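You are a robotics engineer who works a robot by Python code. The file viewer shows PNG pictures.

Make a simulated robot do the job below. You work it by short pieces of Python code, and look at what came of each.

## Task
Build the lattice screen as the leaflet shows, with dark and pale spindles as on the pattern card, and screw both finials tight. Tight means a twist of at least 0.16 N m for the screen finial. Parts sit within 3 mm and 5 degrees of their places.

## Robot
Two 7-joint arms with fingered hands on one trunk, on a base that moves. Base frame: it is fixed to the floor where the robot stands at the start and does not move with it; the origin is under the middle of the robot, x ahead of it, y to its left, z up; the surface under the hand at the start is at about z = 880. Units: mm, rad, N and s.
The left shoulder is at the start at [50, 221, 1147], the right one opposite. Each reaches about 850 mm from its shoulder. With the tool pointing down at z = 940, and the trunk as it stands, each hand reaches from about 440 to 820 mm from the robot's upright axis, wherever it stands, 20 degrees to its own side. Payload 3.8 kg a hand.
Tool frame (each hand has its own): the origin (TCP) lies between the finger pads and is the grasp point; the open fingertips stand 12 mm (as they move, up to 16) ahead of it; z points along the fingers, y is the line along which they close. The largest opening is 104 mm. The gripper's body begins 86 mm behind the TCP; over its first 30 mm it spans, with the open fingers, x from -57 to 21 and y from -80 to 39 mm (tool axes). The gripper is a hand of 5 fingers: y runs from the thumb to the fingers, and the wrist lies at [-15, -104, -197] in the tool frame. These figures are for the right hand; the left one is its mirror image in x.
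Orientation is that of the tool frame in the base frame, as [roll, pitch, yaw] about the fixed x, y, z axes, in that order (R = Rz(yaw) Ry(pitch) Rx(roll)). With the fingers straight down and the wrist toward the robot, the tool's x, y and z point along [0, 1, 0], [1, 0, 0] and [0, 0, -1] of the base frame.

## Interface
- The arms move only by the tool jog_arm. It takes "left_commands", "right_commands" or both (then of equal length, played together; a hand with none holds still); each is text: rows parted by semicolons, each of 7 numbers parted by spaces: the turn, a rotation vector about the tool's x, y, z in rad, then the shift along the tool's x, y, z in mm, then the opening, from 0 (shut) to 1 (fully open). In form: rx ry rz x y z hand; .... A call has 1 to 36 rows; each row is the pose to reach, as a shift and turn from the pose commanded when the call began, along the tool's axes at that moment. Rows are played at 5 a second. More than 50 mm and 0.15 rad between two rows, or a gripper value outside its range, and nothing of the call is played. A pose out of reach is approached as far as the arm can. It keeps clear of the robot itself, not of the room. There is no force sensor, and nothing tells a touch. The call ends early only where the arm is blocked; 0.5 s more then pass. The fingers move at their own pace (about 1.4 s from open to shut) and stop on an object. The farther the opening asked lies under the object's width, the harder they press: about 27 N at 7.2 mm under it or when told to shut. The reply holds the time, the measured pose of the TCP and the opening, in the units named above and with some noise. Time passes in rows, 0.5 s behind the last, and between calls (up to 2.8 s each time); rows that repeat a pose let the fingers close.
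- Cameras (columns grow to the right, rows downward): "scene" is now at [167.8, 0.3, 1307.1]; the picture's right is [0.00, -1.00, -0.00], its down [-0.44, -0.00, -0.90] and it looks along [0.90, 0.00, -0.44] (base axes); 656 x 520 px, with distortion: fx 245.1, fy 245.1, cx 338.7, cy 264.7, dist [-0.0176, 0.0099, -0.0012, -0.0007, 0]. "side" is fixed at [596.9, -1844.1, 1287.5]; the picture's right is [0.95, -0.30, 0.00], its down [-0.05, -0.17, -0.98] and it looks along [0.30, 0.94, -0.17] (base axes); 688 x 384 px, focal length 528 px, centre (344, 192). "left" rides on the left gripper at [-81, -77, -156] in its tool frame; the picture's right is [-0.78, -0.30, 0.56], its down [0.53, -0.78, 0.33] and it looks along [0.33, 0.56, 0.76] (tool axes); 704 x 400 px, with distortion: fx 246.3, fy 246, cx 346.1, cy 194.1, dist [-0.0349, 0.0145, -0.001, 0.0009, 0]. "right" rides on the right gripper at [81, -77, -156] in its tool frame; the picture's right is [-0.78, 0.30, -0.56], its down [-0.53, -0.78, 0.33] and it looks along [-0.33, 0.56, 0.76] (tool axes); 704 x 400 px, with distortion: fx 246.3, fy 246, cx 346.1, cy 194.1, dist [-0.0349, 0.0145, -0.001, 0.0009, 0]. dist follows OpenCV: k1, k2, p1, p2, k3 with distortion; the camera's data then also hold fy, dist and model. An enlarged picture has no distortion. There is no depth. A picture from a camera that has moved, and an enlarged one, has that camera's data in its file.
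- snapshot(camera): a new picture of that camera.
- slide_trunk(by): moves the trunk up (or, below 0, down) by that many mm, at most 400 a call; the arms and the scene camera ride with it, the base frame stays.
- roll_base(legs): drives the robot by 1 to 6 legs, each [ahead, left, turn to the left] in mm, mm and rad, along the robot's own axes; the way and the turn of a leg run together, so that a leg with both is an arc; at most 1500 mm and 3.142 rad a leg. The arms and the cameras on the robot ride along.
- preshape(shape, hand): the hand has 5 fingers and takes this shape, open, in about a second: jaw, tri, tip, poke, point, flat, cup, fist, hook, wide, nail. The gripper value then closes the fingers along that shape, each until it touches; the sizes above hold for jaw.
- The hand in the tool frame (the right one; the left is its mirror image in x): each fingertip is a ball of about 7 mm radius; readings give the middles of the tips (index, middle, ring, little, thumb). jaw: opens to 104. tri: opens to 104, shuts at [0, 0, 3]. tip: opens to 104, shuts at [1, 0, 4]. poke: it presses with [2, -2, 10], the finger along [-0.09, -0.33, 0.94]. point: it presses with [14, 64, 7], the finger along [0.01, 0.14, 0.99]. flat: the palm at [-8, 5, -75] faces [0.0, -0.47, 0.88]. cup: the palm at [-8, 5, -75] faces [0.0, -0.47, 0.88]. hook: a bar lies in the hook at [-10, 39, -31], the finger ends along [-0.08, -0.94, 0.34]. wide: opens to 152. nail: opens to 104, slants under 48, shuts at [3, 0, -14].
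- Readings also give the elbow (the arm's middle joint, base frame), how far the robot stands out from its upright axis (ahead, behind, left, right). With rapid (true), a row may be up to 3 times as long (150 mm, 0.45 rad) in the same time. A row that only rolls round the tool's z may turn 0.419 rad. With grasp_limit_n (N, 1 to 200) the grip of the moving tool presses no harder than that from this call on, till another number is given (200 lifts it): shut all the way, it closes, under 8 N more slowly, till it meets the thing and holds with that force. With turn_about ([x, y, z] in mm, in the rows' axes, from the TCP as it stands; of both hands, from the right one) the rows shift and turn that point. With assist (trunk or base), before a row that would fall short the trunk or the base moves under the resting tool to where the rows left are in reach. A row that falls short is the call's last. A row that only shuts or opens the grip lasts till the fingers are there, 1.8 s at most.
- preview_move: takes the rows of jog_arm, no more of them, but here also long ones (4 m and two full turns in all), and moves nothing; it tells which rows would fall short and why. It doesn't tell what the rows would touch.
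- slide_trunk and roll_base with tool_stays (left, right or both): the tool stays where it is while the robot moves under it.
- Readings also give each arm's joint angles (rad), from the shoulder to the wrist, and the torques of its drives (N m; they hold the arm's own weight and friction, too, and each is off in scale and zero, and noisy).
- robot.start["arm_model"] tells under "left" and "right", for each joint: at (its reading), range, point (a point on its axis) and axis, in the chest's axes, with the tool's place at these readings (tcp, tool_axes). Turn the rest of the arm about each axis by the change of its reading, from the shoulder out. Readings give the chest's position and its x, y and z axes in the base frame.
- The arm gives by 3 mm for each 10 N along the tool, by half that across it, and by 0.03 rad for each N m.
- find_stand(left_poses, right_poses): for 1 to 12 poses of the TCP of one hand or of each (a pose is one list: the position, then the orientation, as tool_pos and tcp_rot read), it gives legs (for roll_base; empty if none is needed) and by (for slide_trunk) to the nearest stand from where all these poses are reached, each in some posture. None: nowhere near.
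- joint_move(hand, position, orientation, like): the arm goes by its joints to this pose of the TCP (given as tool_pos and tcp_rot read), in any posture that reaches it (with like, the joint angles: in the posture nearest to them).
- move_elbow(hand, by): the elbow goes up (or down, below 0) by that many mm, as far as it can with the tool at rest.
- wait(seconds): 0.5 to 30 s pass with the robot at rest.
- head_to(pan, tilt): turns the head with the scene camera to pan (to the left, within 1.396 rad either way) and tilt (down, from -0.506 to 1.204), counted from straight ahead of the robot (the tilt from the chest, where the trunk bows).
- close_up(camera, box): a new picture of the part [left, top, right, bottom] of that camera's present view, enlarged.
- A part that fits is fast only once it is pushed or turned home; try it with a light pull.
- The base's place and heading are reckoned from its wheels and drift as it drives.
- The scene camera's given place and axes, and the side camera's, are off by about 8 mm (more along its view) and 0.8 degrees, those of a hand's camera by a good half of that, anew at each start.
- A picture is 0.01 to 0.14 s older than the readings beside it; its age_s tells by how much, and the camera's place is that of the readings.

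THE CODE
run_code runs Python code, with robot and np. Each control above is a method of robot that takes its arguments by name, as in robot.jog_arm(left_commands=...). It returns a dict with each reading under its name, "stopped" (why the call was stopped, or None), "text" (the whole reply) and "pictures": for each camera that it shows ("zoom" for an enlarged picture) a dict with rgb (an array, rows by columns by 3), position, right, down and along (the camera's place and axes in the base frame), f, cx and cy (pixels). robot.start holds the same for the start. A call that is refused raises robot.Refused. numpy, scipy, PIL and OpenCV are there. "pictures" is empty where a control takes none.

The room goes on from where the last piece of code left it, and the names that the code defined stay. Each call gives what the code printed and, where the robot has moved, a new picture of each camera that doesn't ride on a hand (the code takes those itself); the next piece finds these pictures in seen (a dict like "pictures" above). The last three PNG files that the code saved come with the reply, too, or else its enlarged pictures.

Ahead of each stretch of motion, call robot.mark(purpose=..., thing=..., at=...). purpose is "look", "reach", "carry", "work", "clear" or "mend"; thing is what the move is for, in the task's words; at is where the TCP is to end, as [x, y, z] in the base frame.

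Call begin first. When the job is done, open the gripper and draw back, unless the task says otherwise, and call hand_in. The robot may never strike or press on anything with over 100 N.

Request:
begin()

```text
The code runs in /workdir/runs/start0.
clock: 0.0
left_tool_pos: [464.1, 125.0, 1225.3]
left_tcp_rot: [3.142, 0.002, 1.571]
left_grip_width: 103.4
left_shape: jaw
left_fingertips: [[-5.5, 58.6, 3.8], [12.5, 59.3, 3.5], [28.3, 59.6, 0.9], [42.3, 57.1, -18.6], [-0.1, -59.6, 1.9]]
left_joint angles: [1.885, 0.653, -0.902, 1.848, 1.286, -2.005, 1.007]
left_joint torques: [13.45, -0.57, 6.32, -0.5, -0.58, 0.52, -0.01]
left_elbow: [289.8, 376.9, 1206.0]
right_tool_pos: [480.9, -285.9, 1135.9]
right_tcp_rot: [-3.141, -0.001, 1.571]
right_grip_width: 103.7
right_shape: jaw
right_fingertips: [[6.1, 58.2, 2.8], [-10.7, 58.5, 3.3], [-27.9, 58.6, 0.0], [-43.9, 56.5, -18.7], [0.3, -59.1, 2.2]]
right_joint angles: [1.342, 1.086, -0.532, 2.011, -1.915, 1.808, -2.489]
right_joint torques: [13.93, 3.38, 8.49, 0.6, -0.3, -0.69, -0.19]
right_elbow: [199.7, -472.8, 1118.6]
trunk travel left (down, up): [-225.0, 231.0]
robot x, y, heading: [-4.4, -1.9, -0.0]
stands out: [557.0, 316.0, 458.0, 551.0]
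chest position: [10.9, 1.0, 1152.3]
chest axes: [[0.99, 0.0, -0.1411], [0.0, 1.0, 0.0], [0.1411, 0.0, 0.99]]
head pan, tilt: [0.003, 0.316]
at 0 s; pictures: scene, side
```

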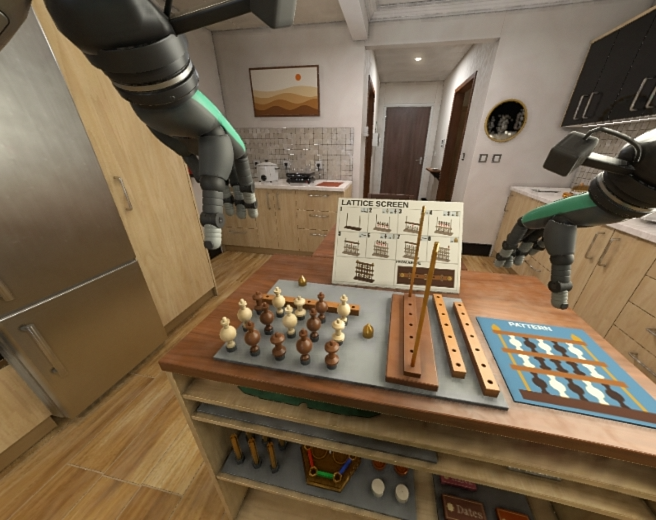

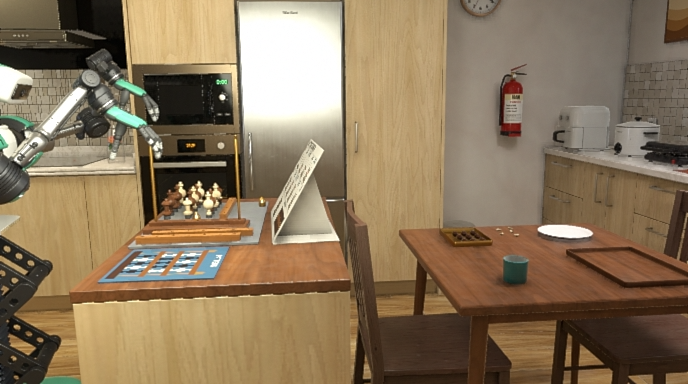

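```python
import numpy as np, json
from PIL import Image
print(robot.start.keys())
def sv(p,name):
    Image.fromarray(p['rgb']).save(name)
r=robot.close_up(camera='scene',box=[325,190,475,300]); print(r['text']); z=r['pictures']['zoom']; print(z['rgb'].shape); sv(z,'leaflet.png')
r=robot.close_up(camera='scene',box=[470,305,656,435]); z=r['pictures']['zoom']; sv(z,'card.png')
r=robot.close_up(camera='scene',box=[205,265,385,385]); z=r['pictures']['zoom']; sv(z,'sp.png')
print({k:v for k,v in z.items() if k!='rgb'})
print(robot.start['arm_model'])
```

```text
dict_keys(['stopped', 'text', 'clock', 'left_tool_pos', 'left_tcp_rot', 'left_grip_width', 'left_shape', 'left_fingertips', 'left_joint angles', 'left_joint torques', 'left_elbow', 'right_tool_pos', 'right_tcp_rot', 'right_grip_width', 'right_shape', 'right_fingertips', 'right_joint angles', 'right_joint torques', 'right_elbow', 'trunk travel left (down, up)', 'robot x, y, heading', 'stands out', 'chest position', 'chest axes', 'head pan, tilt', 'pictures', 'arm_model'])
4.35 times; it has an f, cx and cy of its own
(521, 656, 3)
{'position': array([1.6780e+02, 3.0000e-01, 1.3071e+03]), 'right': array([ 3.e-03, -1.e+00, -5.e-04]), 'down': array([-0.442 , -0.0009, -0.897 ]), 'along': array([ 0.897 ,  0.0029, -0.442 ]), 'f': 887.5, 'cx': 487.1, 'cy': 40.0, 'age_s': 0.117}
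{'left': {'at': [1.88513, 0.65363, -0.90268, 1.84848, 1.28561, -2.00469, 1.00636], 'range': [[-1.15192, 2.96706], [-0.40143, 2.56563], [-2.56563, 2.56563], [0.03491, 2.51327], [-2.86234, 2.86234], [-2.00713, 2.00713], [-3.00197, 3.00197]], 'point': [[39.7, 152.1, 0.2], [39.7, 221.1, 0.2], [105.8, 274.4, 21.7], [267.9, 380.3, 93.7], [296.2, 312.1, 174.0], [306.3, 141.3, 317.0], [345.3, 141.3, 278.2]], 'axis': [[0.0, -1.0, 0.0], [-0.3094, 0.0, 0.9509], [-0.755, -0.608, -0.2456], [0.6011, -0.4919, -0.6299], [-0.0452, 0.7659, -0.6413], [-0.5966, -0.5356, -0.5976], [-0.708, 0.0007, 0.7062]], 'slides': [False, False, False, False, False, False, False], 'tcp': [437.4, 126.1, 136.4], 'tool_axes': [[-0.0001, 1.0, -0.0011], [0.9901, 0.0002, 0.1405], [0.1405, -0.001, -0.9901]]}, 'right': {'at': [1.34268, 1.08594, -0.5325, 2.00992, -1.9148, 1.80764, -2.48919], 'range': [[-1.15192, 2.96706], [-0.40143, 2.56563], [-2.56563, 2.56563], [0.03491, 2.51327], [-2.86234, 2.86234], [-2.00713, 2.00713], [-3.00197, 3.00197]], 'point': [[39.7, -152.0, 0.2], [39.7, -221.1, 0.2], [79.4, -298.6, -9.0], [191.0, -472.4, -8.7], [250.9, -431.2, 72.6], [335.4, -299.5, 231.5], [374.4, -299.5, 192.7]], 'axis': [[0.0, -1.0, 0.0], [-0.226, 0.0, -0.9741], [0.454, -0.8848, -0.1053], [-0.6278, -0.4015, 0.6668], [0.3792, 0.5904, 0.7125], [-0.4281, 0.7946, -0.4305], [0.7085, -0.0006, -0.7057]], 'slides': [False, False, False, False, False, False, False], 'tcp': [466.7, -284.6, 50.9], 'tool_axes': [[0.0004, 1.0, -0.0005], [0.99, -0.0003, 0.1411], [0.1411, -0.0005, -0.99]]}}
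at 0 s; pictures: leaflet.png, card.png, sp.png
```

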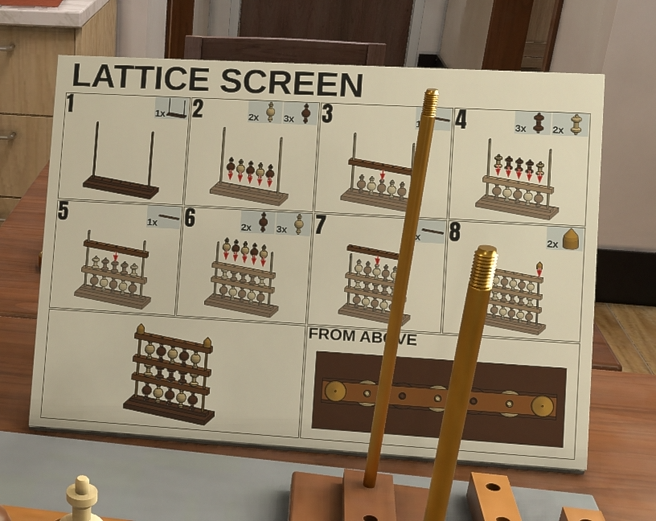

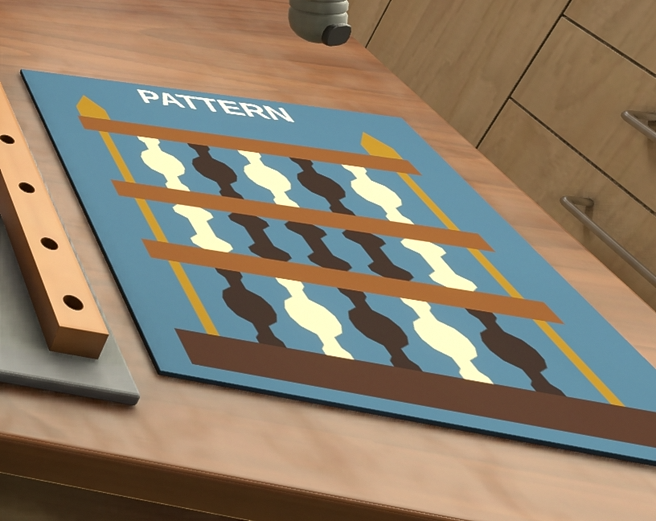

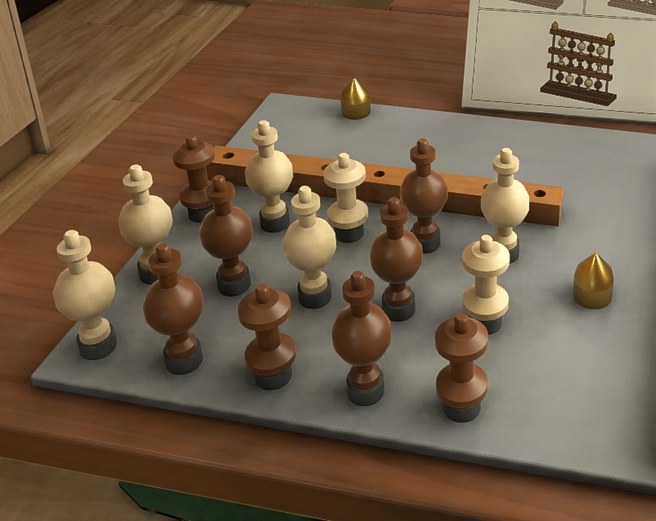

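```python
Z={}
def cu(cam,box,name=None):
    r=robot.close_up(camera=cam,box=[int(round(b)) for b in box]); z=r['pictures']['zoom']
    if name: 
        sv(z,name+'.png'); Z[name]=z
    return z
cu('scene',[335,200,405,255],'l1')
cu('scene',[395,200,465,255],'l2')
cu('scene',[335,235,465,295],'l3')
```

```text
at 0 s; pictures: l1.png, l2.png, l3.png
```

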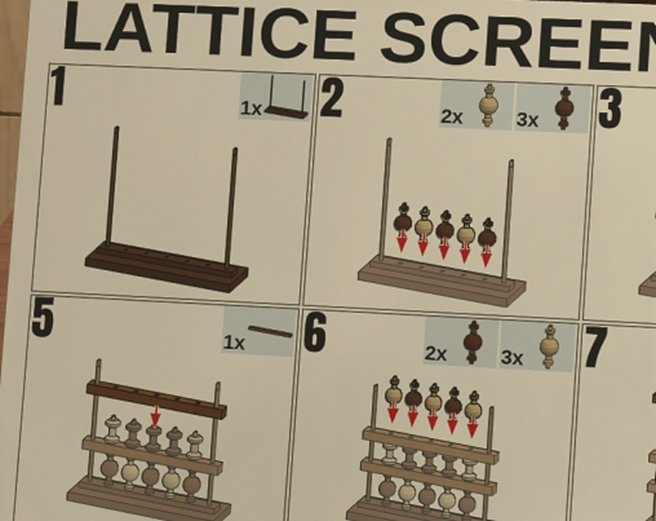

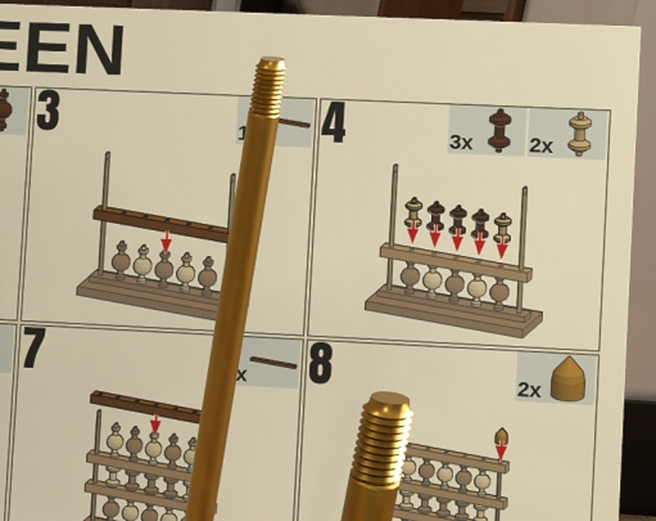

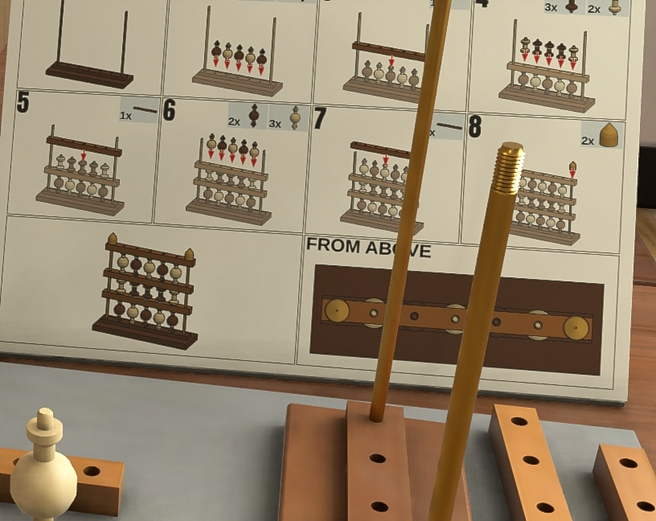

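```python
cu('scene',[370,280,520,410],'base')
cu('side',[120,120,290,270],'side1')
cu('side',[140,160,240,240],'side2')
for k in ['base','side1','side2']: print({a:b for a,b in Z[k].items() if a!='rgb'},Z[k]['rgb'].shape)
```

```text
{'position': array([1.6780e+02, 3.0000e-01, 1.3071e+03]), 'right': array([ 3.e-03, -1.e+00, -5.e-04]), 'down': array([-0.442 , -0.0009, -0.897 ]), 'along': array([ 0.897 ,  0.0029, -0.442 ]), 'f': 969.4, 'cx': -96.6, 'cy': -60.8, 'age_s': 0.117} (521, 656, 3)
{'position': array([  596.9, -1844.1,  1287.5]), 'right': array([ 0.9541, -0.2996,  0.    ]), 'down': array([-0.0519, -0.1654, -0.9849]), 'along': array([ 0.2951,  0.9396, -0.1734]), 'f': 1350.4, 'cx': 699.8, 'cy': 184.3, 'age_s': 0.131} (384, 688, 3)
{'position': array([  596.9, -1844.1,  1287.5]), 'right': array([ 0.9541, -0.2996,  0.    ]), 'down': array([-0.0519, -0.1654, -0.9849]), 'along': array([ 0.2951,  0.9396, -0.1734]), 'f': 2532.1, 'cx': 1083.2, 'cy': 153.6, 'age_s': 0.131} (384, 688, 3)
at 0 s; pictures: base.png, side1.png, side2.png
```

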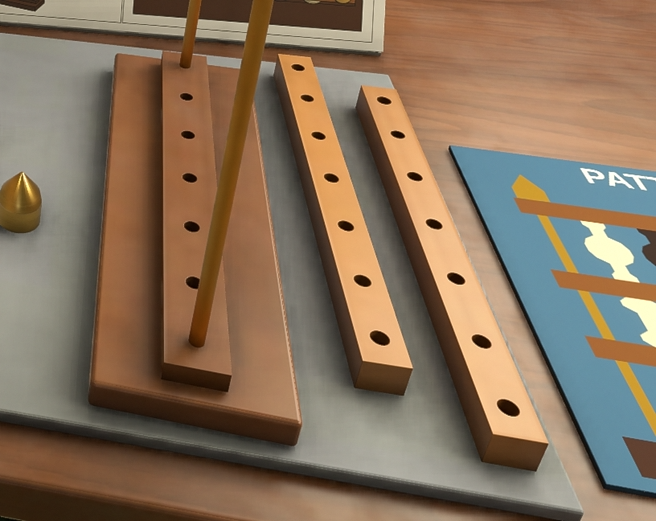

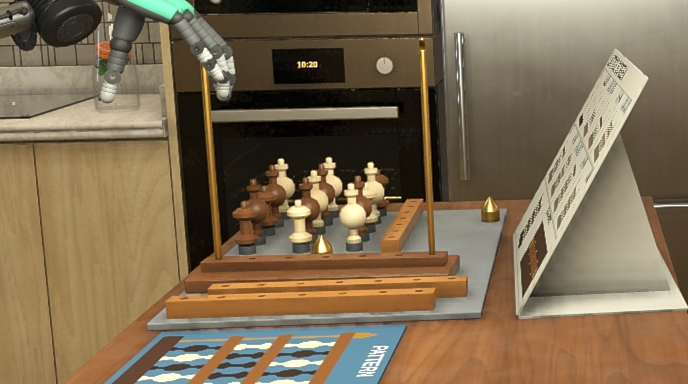

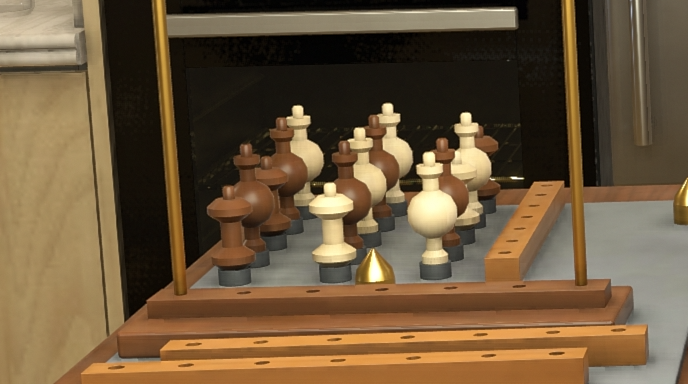

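```python
import cv2
from scipy.spatial.transform import Rotation as Rot
np.set_printoptions(precision=2,suppress=True,linewidth=160)
def ray(p,u,v):
    if p.get('dist') is not None:
        K=np.array([[p['f'],0,p['cx']],[0,p.get('fy',p['f']),p['cy']],[0,0,1.]])
        x,y=cv2.undistortPoints(np.array([[[u,v]]],float),K,np.array(p['dist'],float))[0,0]
    else:
        x=(u-p['cx'])/p['f']; y=(v-p['cy'])/p['f']
    d=np.array(p['along'])+x*np.array(p['right'])+y*np.array(p['down'])
    return np.array(p['position'],float),d/np.linalg.norm(d)
def onz(p,u,v,z):
    o,d=ray(p,u,v); return o+d*(z-o[2])/d[2]
def tri(*rs):
    A=np.zeros((3,3));b=np.zeros(3)
    for o,d in rs:
        M=np.eye(3)-np.outer(d,d);A+=M;b+=M@o
    X=np.linalg.solve(A,b)
    return X,[round(float(np.linalg.norm(np.cross(X-o,d))),2) for o,d in rs]
def proj(p,X):
    X=np.array(X,float)-np.array(p['position'])
    x=X@np.array(p['right']);y=X@np.array(p['down']);z=X@np.array(p['along'])
    x=x/z;y=y/z
    if p.get('dist') is not None:
        k1,k2,p1,p2,k3=p['dist'];r2=x*x+y*y;s=1+k1*r2+k2*r2*r2+k3*r2**3
        x,y=x*s+2*p1*x*y+p2*(r2+2*x*x), y*s+p1*(r2+2*y*y)+2*p2*x*y
    return np.array([p['cx']+p['f']*x,p['cy']+p.get('fy',p['f'])*y]).T
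print({k:v for k,v in robot.start['pictures']['scene'].items() if k!='rgb'})
cu('scene',[325,190,475,300],'leaf'); cu('scene',[205,265,385,385],'sp')
b=Z['base'];s1=Z['side1'];s2=Z['side2'];L=Z['leaf'];sp=Z['sp']
print('near rod foot',tri(ray(b,198,344),ray(s2,180,294)))
print('far rod foot',tri(ray(b,185.5,66),ray(s2,581,284)))
print('far rod top',tri(ray(L,431,90),ray(s1,421.5,39)))
print('finial A tip',tri(ray(sp,596,254),ray(s2,374,248)))
print('finial B tip',tri(ray(sp,355,78),ray(s1,490,195)))
print('pale ball top',tri(ray(sp,506,150),ray(s2,429,153)))
print('pale spool top',tri(ray(sp,487,237),ray(s2,331,184)))
print('dark spool top',tri(ray(sp,461,317),ray(s2,228,186)))
print('rail corner',tri(ray(b,547,443),ray(s2,82,372)))
for z in [910,915,920]:
  print(z,np.array([onz(b,u,v,z) for u,v in [(185.5,66),(186.5,97),(188,135),(189.5,177.5),(191.5,226.5),(193,283),(198,344)]]))
```

```text
{'position': array([ 167.8,    0.3, 1307.1]), 'right': array([ 0., -1., -0.]), 'down': array([-0.44, -0.  , -0.9 ]), 'along': array([ 0.9 ,  0.  , -0.44]), 'f': 245.1, 'cx': 338.7, 'cy': 264.7, 'fy': 245.1, 'dist': array([-0.02,  0.01, -0.  , -0.  ,  0.  ]), 'model': 'radial', 'age_s': 0.117}
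near rod foot (array([ 516.04, -145.5 ,  912.39]), [2.67, 2.67])
far rod foot (array([ 765.73, -203.67,  913.26]), [3.67, 3.67])
far rod top (array([ 763.59, -204.35, 1175.89]), [3.2, 3.2])
finial A tip (array([639.9 , -70.54, 918.51]), [3.45, 3.45])
finial B tip (array([887.06, 124.7 , 920.04]), [5.81, 5.81])
pale ball top (array([682.81, -10.61, 972.63]), [3.17, 3.17])
pale spool top (array([614.94,   2.26, 952.02]), [2.95, 2.95])
dark spool top (array([545.11,  16.57, 952.14]), [2.9, 2.9])
rail corner (array([ 467.07, -294.06,  903.12]), [1.37, 1.37])
910 [[ 764.05 -204.27  910.  ]
 [ 725.43 -195.01  910.  ]
 [ 682.94 -185.    910.  ]
 [ 640.76 -174.96  910.  ]
 [ 597.94 -164.91  910.  ]
 [ 554.91 -154.39  910.  ]
 [ 514.64 -146.23  910.  ]]
915 [[ 756.54 -201.7   915.  ]
 [ 718.41 -192.55  915.  ]
 [ 676.45 -182.67  915.  ]
 [ 634.8  -172.75  915.  ]
 [ 592.52 -162.83  915.  ]
 [ 550.03 -152.44  915.  ]
 [ 510.27 -144.39  915.  ]]
920 [[ 749.03 -199.12  920.  ]
 [ 711.39 -190.09  920.  ]
 [ 669.96 -180.33  920.  ]
 [ 628.85 -170.54  920.  ]
 [ 587.11 -160.75  920.  ]
 [ 545.16 -150.49  920.  ]
 [ 505.9  -142.54  920.  ]]
at 0 s; pictures: leaf.png, sp.png
```

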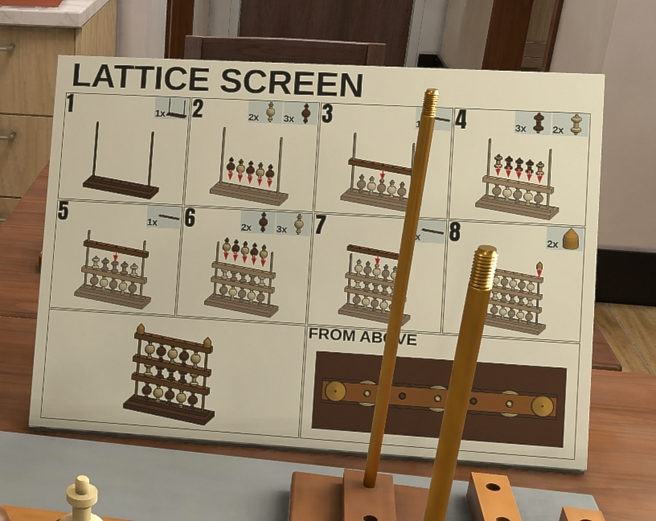

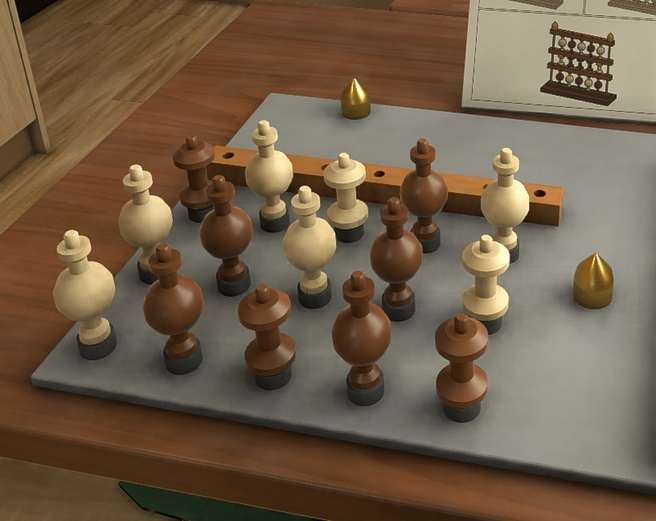

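```python
def snap(cam,name=None):
    r=robot.snapshot(camera=cam); p=r['pictures'][cam]
    if name: sv(p,name+'.png'); Z[name]=p
    return p
p=snap('left','L0'); q=snap('right','R0')
for a in (p,q): print({k:v for k,v in a.items() if k!='rgb'})
r=robot.snapshot(camera='scene'); print(r.keys()); print(r['text'])
```

```text
{'position': array([ 386.6,   44.5, 1381. ]), 'right': array([-0.3 , -0.78, -0.56]), 'down': array([-0.78,  0.53, -0.33]), 'along': array([ 0.56,  0.33, -0.76]), 'f': 246.3, 'cx': 346.1, 'cy': 194.1, 'fy': 246.0, 'dist': array([-0.03,  0.01, -0.  ,  0.  ,  0.  ]), 'model': 'radial', 'age_s': 0.114}
{'position': array([ 404. , -204.1, 1290.6]), 'right': array([ 0.3 , -0.78,  0.56]), 'down': array([-0.78, -0.53, -0.33]), 'along': array([ 0.56, -0.33, -0.76]), 'f': 246.3, 'cx': 346.1, 'cy': 194.1, 'fy': 246.0, 'dist': array([-0.03,  0.01, -0.  ,  0.  ,  0.  ]), 'model': 'radial', 'age_s': 0.12}
dict_keys(['stopped', 'text', 'taken', 'pictures'])
taken
at 0 s; pictures: L0.png, R0.png
```

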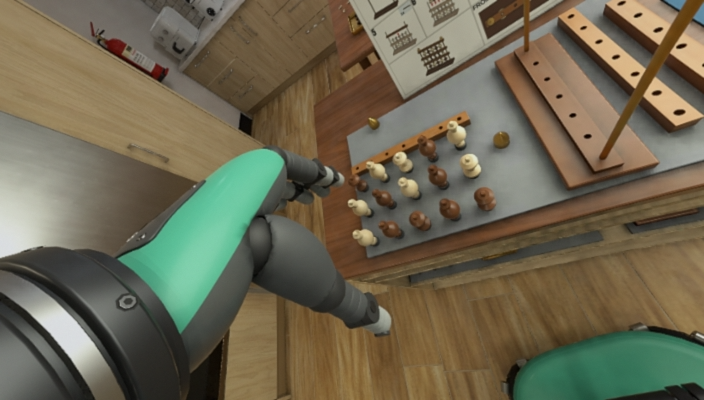

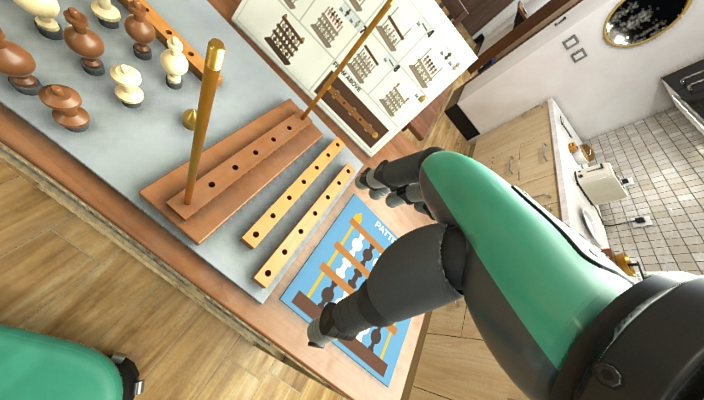

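```python
S0=robot.start['pictures']['scene']
for uv in [(160,364),(350,399),(500,427),(650,453)]: print('edge',onz(S0,*uv,880))
for uv in [(560,352),(610,337),(660,328),(700,340)]: print('base',[onz(Z['L0'],*uv,z) for z in (150,250)])
for uv in [(0,327),(60,338),(110,356),(125,390)]: print('base',[onz(Z['R0'],*uv,z) for z in (150,250)])
cu('right',[100,25,217,125],'r1')
cu('right',[150,130,300,240],'r2')
cu('scene',[295,295,385,375],'s3')
for k in ['r1','r2','s3']: print({a:b for a,b in Z[k].items() if a!='rgb'},Z[k]['rgb'].shape)
```

```text
edge [544.96 389.4  880.  ]
edge [465.69 -19.85 880.  ]
edge [ 414.51 -271.2   880.  ]
edge [ 380.07 -476.77  880.  ]
base [array([205.49,  42.13, 150.  ]), array([220.21,  42.33, 250.  ])]
base [array([ 207.2 , -109.23,  150.  ]), array([221.77, -96.74, 250.  ])]
base [array([ 197.84, -229.9 ,  150.  ]), array([ 213.18, -207.61,  250.  ])]
base [array([ 154.95, -278.38,  150.  ]), array([ 173.77, -252.15,  250.  ])]
base [array([213.89, 108.14, 150.  ]), array([230.56,  80.76, 250.  ])]
base [array([220.41, -16.06, 150.  ]), array([236.51, -32.55, 250.  ])]
base [array([ 210.38, -153.51,  150.  ]), array([ 227.35, -157.94,  250.  ])]
base [array([ 144.63, -245.6 ,  150.  ]), array([ 167.37, -241.96,  250.  ])]
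{'position': array([ 404. , -204.1, 1290.6]), 'right': array([ 0.3 , -0.78,  0.56]), 'down': array([-0.78, -0.53, -0.33]), 'along': array([ 0.56, -0.33, -0.76]), 'f': 951.1, 'cx': 1090.8, 'cy': 666.5, 'age_s': 0.12} (397, 704, 3)
{'position': array([ 404. , -204.1, 1290.6]), 'right': array([ 0.3 , -0.78,  0.56]), 'down': array([-0.78, -0.53, -0.33]), 'along': array([ 0.56, -0.33, -0.76]), 'f': 871.0, 'cx': 787.4, 'cy': 230.5, 'age_s': 0.12} (397, 704, 3)
{'position': array([ 167.8,    0.3, 1307.1]), 'right': array([ 0., -1., -0.]), 'down': array([-0.44, -0.  , -0.9 ]), 'along': array([ 0.9 ,  0.  , -0.44]), 'f': 1585.3, 'cx': 319.1, 'cy': -196.5, 'age_s': 0.117} (521, 656, 3)
at 0 s; pictures: r1.png, r2.png, s3.png
```

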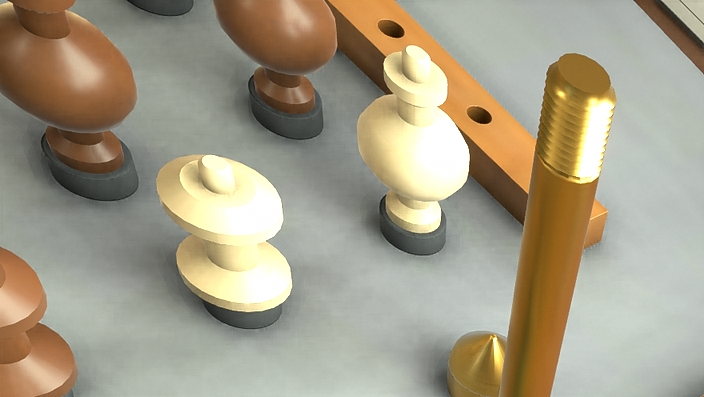

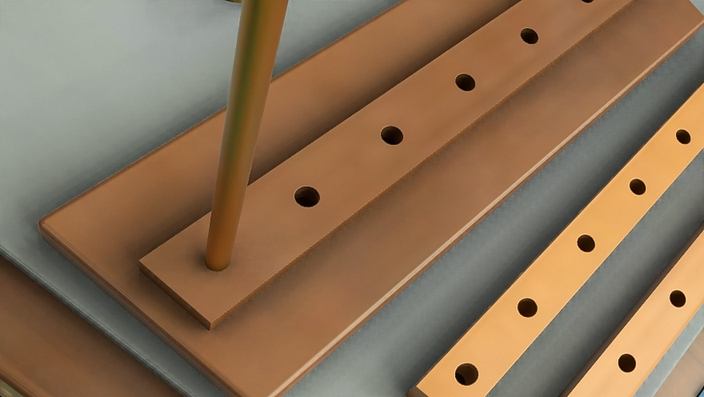

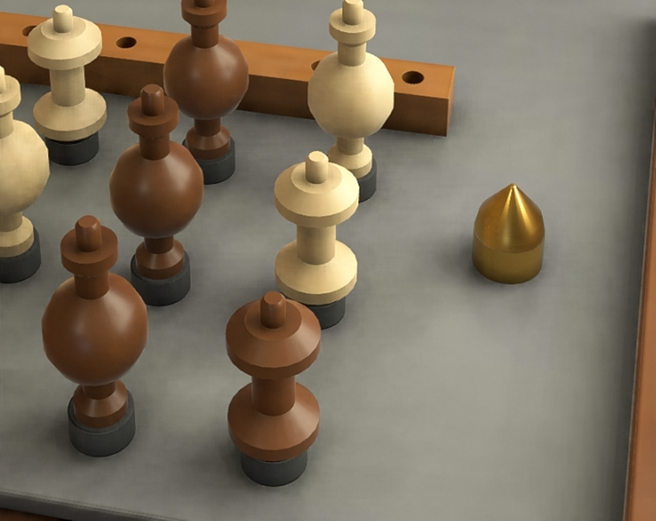

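```python
from scipy.optimize import least_squares
AM=robot.start['arm_model']
def rotm(ax,a):
    ax=np.array(ax,float);ax/=np.linalg.norm(ax)
    K=np.array([[0,-ax[2],ax[1]],[ax[2],0,-ax[0]],[-ax[1],ax[0],0]])
    return np.eye(3)+np.sin(a)*K+(1-np.cos(a))*K@K
def fk(h,q):
    m=AM[h];R=np.eye(3);t=np.zeros(3);pts=[];axs=[]
    for i in range(7):
        p=np.array(m['point'][i]);pts.append(R@p+t);axs.append(R@np.array(m['axis'][i]))
        Ri=rotm(m['axis'][i],q[i]-m['at'][i])
        t=R@(p-Ri@p)+t;R=R@Ri
    return R@np.array(m['tcp'])+t,R@np.array(m['tool_axes']).T,np.array(pts),np.array(axs)
def ik(h,P,R,q0,iters=80):
    # P,R in chest frame; keeps off joint limits
    rg=np.array(AM[h]['range']);q=np.array(q0,float).copy();mid=rg.mean(1);hw=(rg[:,1]-rg[:,0])/2
    for it in range(iters):
        p,Rt,pts,axs=fk(h,q)
        e=np.r_[(P-p)/300,Rot.from_matrix(R@Rt.T).as_rotvec()]
        J=np.vstack([np.cross(axs,p-pts).T/300,axs.T])
        Jp=J.T@np.linalg.inv(J@J.T+1e-3*np.eye(6))
        s=(q-mid)/hw;g=-s**5*0.3
        dq=Jp@e+((np.eye(7)-np.linalg.pinv(J)@J)@g if it<iters-8 else 0)
        n=np.abs(dq).max()
        if n>0.3:dq*=0.3/n
        q=np.clip(q+dq,rg[:,0],rg[:,1])
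    p,Rt,pts,axs=fk(h,q)
    err=np.linalg.norm(P-p)+300*np.linalg.norm(Rot.from_matrix(R@Rt.T).as_rotvec())
    return q,err,np.minimum(q-rg[:,0],rg[:,1]-q).min(),pts
def Rdown(yaw):  # yaw: direction of tool y in base frame (deg)
    a=np.radians(yaw);y=np.array([np.cos(a),np.sin(a),0]);z=np.array([0,0,-1.]);return np.c_[np.cross(y,z),y,z]
def Rz(d): return rotm([0,0,1],np.radians(d))
CA=np.array(robot.start['chest axes']).T;CP=np.array(robot.start['chest position'])-np.array([-4.4,-1.9,0])
def tochest(P,R,st):
    x,y,hd,dz=st;Rb=Rz(hd);Rc=Rb@CA;pc=Rb@CP+np.array([x,y,dz])
    return Rc.T@(np.array(P)-pc),Rc.T@R,Rc,pc
U=np.array([0.974,-0.227,0]);V=np.array([0.227,0.974,0])
def uv(u,v,z): return u*U+v*V+np.array([0,0,z])
tops={'A1':(72,232),'A2':(164,246),'A3':(263,286),'A4':(358,273),'A5':(461,317),'B1':(135,166),'B2':(218,177),'B3':(305,188),'B4':(393,199),'B5':(487,237),'C1':(192,138),'C2':(264,122),'C3':(344,155),'C4':(422,140),'C5':(506,150)}
spool={'A3','A5','B5','C1','C3'}
for k,(a,b_) in tops.items():
    X=onz(Z['sp'],a,b_,950 if k in spool else 971);print(k,X,round(X@U),round(X@V))
for n,X in [('fA',np.array([640,-70,918])),('fB',np.array([887,125,920])),('r3a',onz(Z['sp'],228,155,902)),('r3b',onz(Z['sp'],540,193,902)),('r1a',onz(Z['base'],380,338,902)),('r1b',onz(Z['base'],297.5,67.5,902)),('r2a',onz(Z['base'],508,408,902)),('r2b',onz(Z['base'],384,100.5,902))]:
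    print(n,X,round(X@U),round(X@V))
def eul(R): return list(Rot.from_matrix(R).as_euler('xyz'))
def pose(P,R): return [float(x) for x in list(P)+eul(R)]
r=robot.find_stand(left_poses=[pose(uv(751,-25,965),Rdown(-103)),pose(uv(575,-25,965),Rdown(-103)),pose(uv(663,-25,1200),Rdown(-103)),pose(uv(527,360,965),Rdown(-103)),pose(uv(667,360,965),Rdown(-103))],right_poses=[pose(uv(663,-25,1200),Rdown(77)),pose(uv(640,-150,895),Rdown(77))])
print(r['text'])
```

```text
A1 [590.67 248.97 971.  ] 519 377
A2 [577.99 189.93 971.  ] 520 316
A3 [567.94 132.26 950.  ] 523 258
A4 [555.05  73.79 971.  ] 524 198
A5 [543.21  16.14 950.  ] 525 139
B1 [659.75 236.22 971.  ] 589 380
B2 [647.27 177.51 971.  ] 590 320
B3 [635.27 118.45 971.  ] 592 260
B4 [623.72  60.96 971.  ] 594 201
B5 [612.78   1.87 950.  ] 596 141
C1 [727.13 221.68 950.  ] 658 381
C2 [715.68 163.11 971.  ] 660 321
C3 [704.74 105.24 950.  ] 663 262
C4 [692.02  47.43 971.  ] 663 203
C5 [679.54 -10.94 971.  ] 664 144
fA [640 -70 918] 639 77
fB [887 125 920] 836 323
r3a [776.7  214.24 902.  ] 708 385
r3b [725.19 -38.3  902.  ] 715 127
r1a [ 525.65 -243.94  902.  ] 567 -118
r1b [ 774.25 -291.3   902.  ] 820 -108
r2a [ 484.59 -286.95  902.  ] 537 -169
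r2b [ 732.78 -337.35  902.  ] 790 -162
legs: [[225.0, -75.0, 0.0], [0.0, 0.0, -0.262]]
by: 0.0
at 0 s; pictures: scene, side
```

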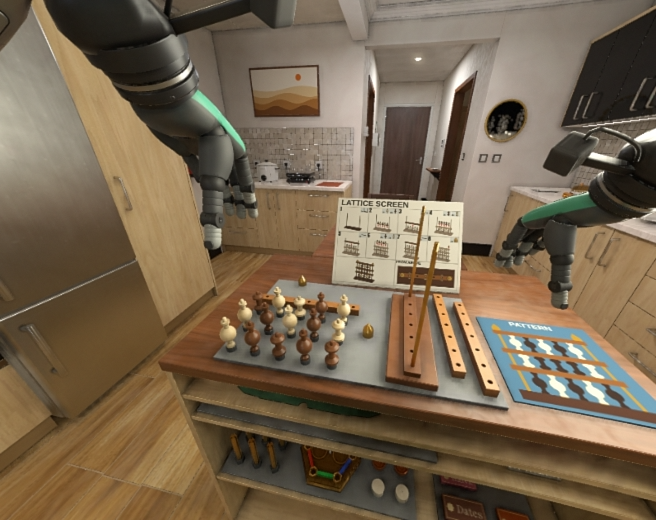

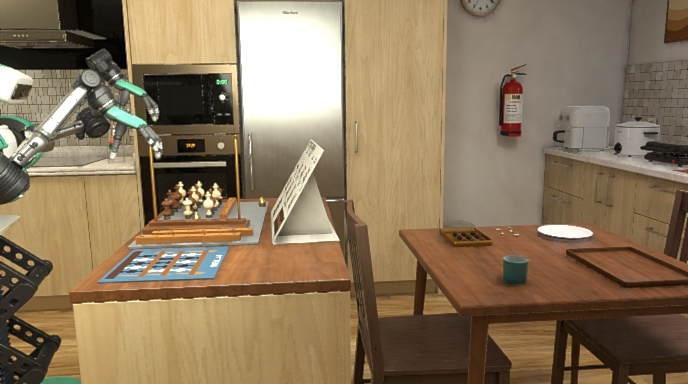

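```python
def Rtool(h,yaw,lean=0,pitch=0):
    # lean>0: hand body leans to the index/camera side
    s=1 if h=='left' else -1
    return Rdown(yaw)@rotm([0,1,0],np.radians(s*lean))@rotm([1,0,0],np.radians(pitch))
print(Rtool('left',-103,30), Rtool('right',77,30))
SY=-13.2
def evalst(st,tests,verbose=False):
    out=[]
    for n,h,P,R in tests:
        Pc,Rc,RC,pc=tochest(P,R,st)
        q,e,m,pts=ik(h,Pc,Rc,AM[h]['at'],50)
        out.append((n,e,m,q,RC@pts[3]+pc))
        if verbose: print(n,round(e,1),round(m,2),q,RC@pts[3]+pc)
    return out
tests=[('h1r1','left',uv(575,-25,975),Rtool('left',-103,0)),('h1r3','left',uv(575,-25,1150),Rtool('left',-103,0)),
('h3r1','left',uv(663,-25,975),Rtool('left',-103,20)),('h5r1','left',uv(751,-25,975),Rtool('left',-103,35)),('h5r3','left',uv(751,-25,1150),Rtool('left',-103,35)),
('railL','left',uv(663,-25,1200),Rtool('left',-103,0)),('railR','right',uv(663,-25,1200),Rtool('right',77,0)),('railRlo','right',uv(663,-25,990),Rtool('right',77,0)),
('r1','right',uv(693,-113,897),Rtool('right',78,0)),('r3','left',uv(711,256,897),Rtool('left',-12,0)),('fB','left',uv(836,323,897),Rtool('left',-12,0)),
('A1','left',uv(519,377,960),Rtool('left',-60,20)),('C1','left',uv(658,381,940),Rtool('left',-60,20)),('A5','left',uv(525,139,940),Rtool('left',-60,20))]
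import time;t=time.time()
for du,dv,hd,dz in [(160,0,-12,0),(160,0,-12,100),(160,60,-12,100),(160,60,-25,100),(160,-60,-12,100),(180,0,-12,100),(180,40,-20,60)]:
    p=uv(du,dv,0);o=evalst((p[0],p[1],hd,dz),tests)
    print((du,dv,hd,dz),' '.join(f"{n}:{e:.0f}/{m:.2f}" for n,e,m,_,_ in o))
print(time.time()-t)
```

```text
[[ 0.84 -0.22  0.49]
 [-0.19 -0.97 -0.11]
 [ 0.5   0.   -0.87]] [[-0.84  0.22  0.49]
 [ 0.19  0.97 -0.11]
 [-0.5   0.   -0.87]]
(160, 0, -12, 0) h1r1:0/0.60 h1r3:0/0.56 h3r1:0/0.68 h5r1:0/0.86 h5r3:0/0.81 railL:0/0.42 railR:220/0.00 railRlo:258/0.00 r1:377/0.00 r3:0/0.58 fB:0/0.95 A1:0/0.09 C1:0/0.53 A5:107/0.00
(160, 0, -12, 100) h1r1:0/0.63 h1r3:0/0.65 h3r1:0/0.71 h5r1:0/0.89 h5r3:0/0.88 railL:0/0.56 railR:228/0.00 railRlo:297/0.00 r1:435/0.00 r3:0/0.69 fB:0/1.10 A1:0/0.15 C1:0/0.60 A5:28/0.00
(160, 60, -12, 100) h1r1:0/0.74 h1r3:0/0.72 h3r1:0/0.79 h5r1:0/0.72 h5r3:0/0.71 railL:0/0.60 railR:251/0.00 railRlo:331/0.00 r1:477/0.00 r3:0/0.68 fB:0/1.07 A1:0/0.02 C1:0/0.50 A5:0/0.03
(160, 60, -25, 100) h1r1:0/0.52 h1r3:0/0.54 h3r1:0/0.60 h5r1:0/0.77 h5r3:0/0.75 railL:0/0.61 railR:307/0.00 railRlo:375/0.00 r1:558/0.00 r3:0/0.48 fB:0/1.05 A1:57/0.00 C1:0/0.36 A5:104/0.00
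(160, -60, -12, 100) h1r1:0/0.56 h1r3:0/0.58 h3r1:0/0.64 h5r1:0/0.84 h5r3:0/0.81 railL:0/0.53 railR:212/0.00 railRlo:269/0.00 r1:400/0.00 r3:0/0.73 fB:0/0.99 A1:0/0.31 C1:0/0.74 A5:41/0.00
(180, 0, -12, 100) h1r1:0/0.55 h1r3:0/0.57 h3r1:0/0.63 h5r1:0/0.82 h5r3:0/0.79 railL:0/0.58 railR:207/0.00 railRlo:278/0.00 r1:416/0.00 r3:0/0.61 fB:0/1.12 A1:0/0.10 C1:0/0.53 A5:77/0.00
(180, 40, -20, 60) h1r1:0/0.47 h1r3:0/0.57 h3r1:0/0.54 h5r1:0/0.71 h5r3:0/0.76 railL:0/0.56 railR:246/0.00 railRlo:307/0.00 r1:443/0.00 r3:0/0.42 fB:0/0.99 A1:74/0.00 C1:0/0.33 A5:187/0.00
3.9254934787750244
at 0 s; pictures: none, as the robot has not moved
```

```python
p=uv(160,0,0);st=(p[0],p[1],-12,80)
o=evalst(st,tests,True)
rng=np.random.default_rng(0)
def multi(h,P,R,st,n=12):
    Pc,Rc,RC,pc=tochest(P,R,st);rg=np.array(AM[h]['range']);res=[]
    for i in range(n):
        q,e,m,pts=ik(h,Pc,Rc,rng.uniform(rg[:,0],rg[:,1])*0.8,80)
        if e<2 and not any(np.abs(q-r[0]).max()<0.4 for r in res): res.append((q,m,RC@pts[3]+pc))
    return res
for n,h,P,R in tests:
    if n in('railR','r1','A5','h1r1'):
        print(n)
        for r in multi(h,P,R,st): print('   ',r[0],round(r[1],2),r[2])
```

```text
h1r1 0.0 0.62 [ 1.24  0.59 -1.21  1.9   1.47 -1.17 -0.41] [ 514.47  258.94 1119.11]
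h1r3 0.0 0.66 [ 1.64  0.55 -1.14  1.84  1.8  -1.35 -0.28] [ 540.54  242.59 1219.75]
h3r1 0.0 0.7 [ 1.26  0.56 -1.23  1.81  1.22 -1.02 -0.55] [ 517.64  251.31 1120.85]
h5r1 0.0 0.89 [ 1.27  0.5  -1.25  1.62  1.08 -0.83 -0.72] [ 522.59  231.77 1120.28]
h5r3 0.0 0.87 [ 1.59  0.47 -1.16  1.61  1.33 -1.09 -0.68] [ 544.66  219.64 1206.25]
railL 0.0 0.54 [ 1.77  0.36 -1.14  1.37  1.87 -1.47 -0.52] [ 547.5   189.9  1254.53]
railR 224.8 0.0 [ 1.54  0.4  -0.77  1.44 -1.49  1.72 -3.  ] [ 414.26 -411.9  1200.22]
railRlo 288.2 0.0 [ 1.25  0.58 -1.05  1.57 -1.55  1.31 -3.  ] [ 368.48 -445.06 1124.73]
r1 422.2 0.0 [ 1.1   0.59 -0.95  1.28 -1.55  1.33 -3.  ] [ 348.98 -444.98 1092.49]
r3 0.0 0.66 [ 1.04  1.05 -1.15  1.86  0.72 -1.05  0.91] [ 442.77  376.35 1130.82]
fB 0.0 1.09 [ 1.19  0.76 -1.09  1.18  0.94 -0.91  0.43] [ 494.76  307.03 1123.48]
A1 0.0 0.13 [ 1.01  2.04 -1.3   2.38  1.54 -0.37 -0.58] [ 237.21  454.32 1302.97]
C1 0.0 0.58 [ 0.93  1.52 -1.05  1.93  1.44 -0.62 -0.54] [ 353.56  447.69 1209.7 ]
A5 53.1 0.0 [ 0.93  1.21 -1.24  2.51  0.48 -1.16  0.5 ] [ 407.55  408.   1142.15]
h1r1
    [ 1.11  0.54 -1.07  1.9   1.39 -1.27 -0.43] 0.62 [ 503.24  249.44 1089.52]
    [ 1.11  0.54 -1.07  1.9  -1.75  1.27  2.71] 0.29 [ 503.55  249.69 1090.23]
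railR
    [ 1.73  0.57 -1.1   1.48  1.91 -1.51 -0.56] 0.5 [ 390.66 -446.41 1246.1 ]
    [ 2.13  0.63 -1.66  1.48 -0.83  1.25  2.43] 0.57 [ 360.42 -454.21 1327.98]
r1
    [ 1.21  0.75 -1.22  1.42 -1.37  1.16  2.06] 0.84 [ 331.78 -478.51 1123.56]
A5
at 0 s; pictures: none, as the robot has not moved
```

```python
SEED={'left':[1.24,0.59,-1.21,1.9,1.47,-1.17,-0.41],'right':[1.4,0.6,-1.2,1.6,1.6,-1.3,-0.45]}
def evalst(st,tests,verbose=False):
    out=[]
    for n,h,P,R in tests:
        Pc,Rc,RC,pc=tochest(P,R,st)
        q,e,m,pts=ik(h,Pc,Rc,SEED[h],40)
        out.append((n,e,m,q,RC@pts[3]+pc))
        if verbose: print(n,round(e,1),round(m,2),q,RC@pts[3]+pc)
    return out
tests=[('h1r1','left',uv(575,-25,975),Rtool('left',-103,0)),
('h4r1','left',uv(707,-25,975),Rtool('left',-103,20)),('h5r1','left',uv(751,-25,975),Rtool('left',-103,35)),('h5r3','left',uv(751,-25,1150),Rtool('left',-103,35)),
('railL','left',uv(663,-25,1200),Rtool('left',-103,0)),('railR','right',uv(663,-25,1200),Rtool('right',77,0)),
('r1','right',uv(693,-113,897),Rtool('right',78,0)),('r3','left',uv(711,256,897),Rtool('left',-12,0)),('fB','left',uv(836,323,897),Rtool('left',-12,0)),
('A1','left',uv(519,377,960),Rtool('left',-60,0)),('A1b','left',uv(519,377,960),Rtool('left',-90,0)),('C1','left',uv(658,381,940),Rtool('left',-90,20)),('A5','left',uv(525,139,940),Rtool('left',-90,0)),('A5b','left',uv(525,139,940),Rtool('left',-90,20))]
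for du,dv,hd,dz in [(80,0,-12,40),(100,0,-12,40),(120,0,-12,40),(120,0,-12,100),(100,40,-12,40),(120,40,-12,40),(120,40,-5,40),(120,0,-5,40),(140,40,-12,60)]:
    p=uv(du,dv,0);o=evalst((p[0],p[1],hd,dz),tests)
    print((du,dv,hd,dz),' '.join(f"{n}:{e:.0f}/{m:.2f}" for n,e,m,_,_ in o))
for du,dv,dz in [(120,20,50),(120,20,200)]:
  p=uv(du,dv,0)
  for h in ('left','right'):
    for u_ in (535,791):
        o=evalst((p[0],p[1],-12,dz),[(y,h,uv(u_,-25,1185),Rtool(h,y-12,0)) for y in range(-150,151,30)])
        print(dz,h,u_,' '.join(f"{n}:{e:.0f}/{m:.2f}" for n,e,m,_,_ in o))
```

```text
(80, 0, -12, 40) h1r1:0/0.75 h4r1:0/0.70 h5r1:0/0.70 h5r3:0/0.65 railL:0/0.38 railR:0/0.36 r1:0/0.62 r3:0/0.92 fB:0/0.40 A1:0/0.60 A1b:0/0.68 C1:0/0.83 A5:0/0.53 A5b:0/0.27
(100, 0, -12, 40) h1r1:0/0.77 h4r1:0/0.75 h5r1:0/0.75 h5r3:0/0.70 railL:0/0.42 railR:0/0.39 r1:0/0.65 r3:0/0.88 fB:0/0.71 A1:0/0.53 A1b:0/0.72 C1:0/0.87 A5:0/0.45 A5b:0/0.20
(120, 0, -12, 40) h1r1:0/0.77 h4r1:0/0.80 h5r1:0/0.80 h5r3:0/0.75 railL:0/0.44 railR:0/0.41 r1:0/0.68 r3:0/0.78 fB:0/0.91 A1:0/0.47 A1b:0/0.67 C1:0/0.92 A5:0/0.37 A5b:0/0.12
(120, 0, -12, 100) h1r1:0/0.79 h4r1:0/0.79 h5r1:0/0.79 h5r3:0/0.78 railL:0/0.53 railR:0/0.50 r1:0/0.73 r3:0/0.86 fB:0/0.79 A1:0/0.51 A1b:0/0.69 C1:0/1.00 A5:0/0.42 A5b:0/0.19
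(100, 40, -12, 40) h1r1:0/0.78 h4r1:0/0.65 h5r1:0/0.65 h5r3:0/0.60 railL:0/0.43 railR:0/0.36 r1:0/0.62 r3:0/0.85 fB:0/0.78 A1:0/0.44 A1b:0/0.66 C1:0/0.92 A5:0/0.45 A5b:0/0.20
(120, 40, -12, 40) h1r1:0/0.80 h4r1:0/0.69 h5r1:0/0.70 h5r3:0/0.65 railL:0/0.46 railR:0/0.39 r1:0/0.65 r3:0/0.77 fB:0/0.96 A1:0/0.37 A1b:0/0.59 C1:0/0.86 A5:0/0.37 A5b:0/0.13
(120, 40, -5, 40) h1r1:0/0.64 h4r1:0/0.50 h5r1:0/0.51 h5r3:0/0.46 railL:0/0.26 railR:0/0.40 r1:0/0.69 r3:0/0.84 fB:0/0.70 A1:0/0.46 A1b:0/0.68 C1:0/0.87 A5:0/0.48 A5b:0/0.23
(120, 0, -5, 40) h1r1:0/0.75 h4r1:0/0.61 h5r1:0/0.61 h5r3:0/0.56 railL:0/0.39 railR:0/0.43 r1:0/0.72 r3:0/0.88 fB:0/0.63 A1:0/0.55 A1b:0/0.64 C1:0/0.82 A5:0/0.48 A5b:0/0.22
(140, 40, -12, 60) h1r1:0/0.76 h4r1:0/0.73 h5r1:0/0.74 h5r3:0/0.70 railL:0/0.51 railR:0/0.43 r1:0/0.69 r3:0/0.71 fB:0/1.03 A1:0/0.32 A1b:0/0.53 C1:0/0.79 A5:0/0.31 A5b:0/0.08
50 left 535 -150:0/0.15 -120:0/0.40 -90:0/0.59 -60:0/0.62 -30:0/0.55 0:0/0.42 30:0/0.26 60:0/0.11 90:212/0.00 120:127/0.00 150:121/0.00
50 left 791 -150:176/0.00 -120:120/0.07 -90:63/0.07 -60:13/0.07 -30:0/0.37 0:0/0.29 30:108/0.00 60:145/0.08 90:460/0.00 120:335/0.00 150:268/0.00
50 right 535 -150:71/0.00 -120:83/0.00 -90:0/0.05 -60:0/0.14 -30:0/0.24 0:0/0.37 30:0/0.36 60:0/0.47 90:0/0.52 120:0/0.32 150:0/0.10
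50 right 791 -150:234/0.00 -120:340/0.00 -90:79/0.00 -60:9/0.17 -30:0/0.38 0:0/0.56 30:0/0.66 60:0/0.55 90:44/0.31 120:103/0.09 150:164/0.00
200 left 535 -150:0/0.34 -120:0/0.57 -90:0/0.63 -60:0/0.44 -30:0/0.37 0:0/0.44 30:0/0.36 60:0/0.27 90:97/0.00 120:12/0.00 150:6/0.00
200 left 791 -150:146/0.14 -120:94/0.07 -90:37/0.07 -60:0/0.41 -30:0/0.51 0:0/0.42 30:0/0.16 60:125/0.09 90:430/0.00 120:323/0.00 150:214/0.00
200 right 535 -150:0/0.02 -120:1/0.00 -90:0/0.11 -60:0/0.30 -30:0/0.31 0:0/0.17 30:0/0.17 60:0/0.29 90:0/0.49 120:0/0.51 150:0/0.30
200 right 791 -150:195/0.00 -120:323/0.00 -90:44/0.00 -60:0/0.26 -30:0/0.46 0:0/0.69 30:0/0.84 60:0/0.74 90:16/0.37 120:72/0.21 150:121/0.00
at 0 s; pictures: none, as the robot has not moved
```

```python
SIZE={'scene':(656,520),'side':(688,384),'left':(704,400),'right':(704,400)}
def zoomat(cam,X,k=6,full=None):
    p=full or snap(cam);W,H=SIZE[cam];u,v=proj(p,X);w=W/k;h=H/k
    l=min(max(u-w/2,0),W-w);t=min(max(v-h/2,0),H-h)
    z=robot.close_up(camera=cam,box=[int(round(l)),int(round(t)),int(round(l+w)),int(round(t+h))])['pictures']['zoom'];z['cam']=cam
    return z
def virt(p,X,mm=120,size=(600,600),up=(0,0,1),cam=None):
    # upright virtual view centred on X; mm = picture height at X
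    c=cam or p
    o=np.array(c['position'],float);a=np.array(X,float)-o;d=np.linalg.norm(a);a/=d
    r=np.cross(a,np.array(up,float));r/=np.linalg.norm(r);dn=np.cross(a,r)
    f=size[1]*d/mm;W,H=size
    v=dict(position=o,right=r,down=dn,along=a,f=f,cx=(W-1)/2,cy=(H-1)/2)
    uu,vv=np.meshgrid(np.arange(W),np.arange(H))
    D=a+((uu-v['cx'])/f)[...,None]*r+((vv-v['cy'])/f)[...,None]*dn
    m=proj(c,o+D.reshape(-1,3)*100).reshape(H,W,2).astype(np.float32)
    v['rgb']=cv2.remap(np.ascontiguousarray(p['rgb']),m[...,0],m[...,1],cv2.INTER_CUBIC)
    return v
def tile(vs,name,cols=None):
    ims=[v['rgb'] if isinstance(v,dict) else v for v in vs];cols=cols or len(ims)
    while len(ims)%cols: ims.append(np.zeros_like(ims[0]))
    Image.fromarray(np.vstack([np.hstack(ims[i:i+cols]) for i in range(0,len(ims),cols)])).save(name+'.png')
vs=[]
for cam,X in [('side',[682,-10,935]),('side',[615,2,925]),('side',[887,125,900]),('side',[764,-204,1160])]:
    vs.append(virt(zoomat(cam,X),X,110,(400,660)))
tile(vs,'a')
vs=[]
for cam,X in [('scene',[555,74,935]),('scene',[543,16,925]),('scene',[640,-70,900])]:
    vs.append(virt(zoomat(cam,X),X,88,(500,704)))
tile(vs,'b')
vs=[]
for cam,X in [('scene',[515,-146,1165]),('right',[515,-146,1165]),('right',[555,-154,912])]:
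    vs.append(virt(zoomat(cam,X),X,44,(500,704)))
tile(vs,'c')
```

```text
at 0 s; pictures: a.png, b.png, c.png
```

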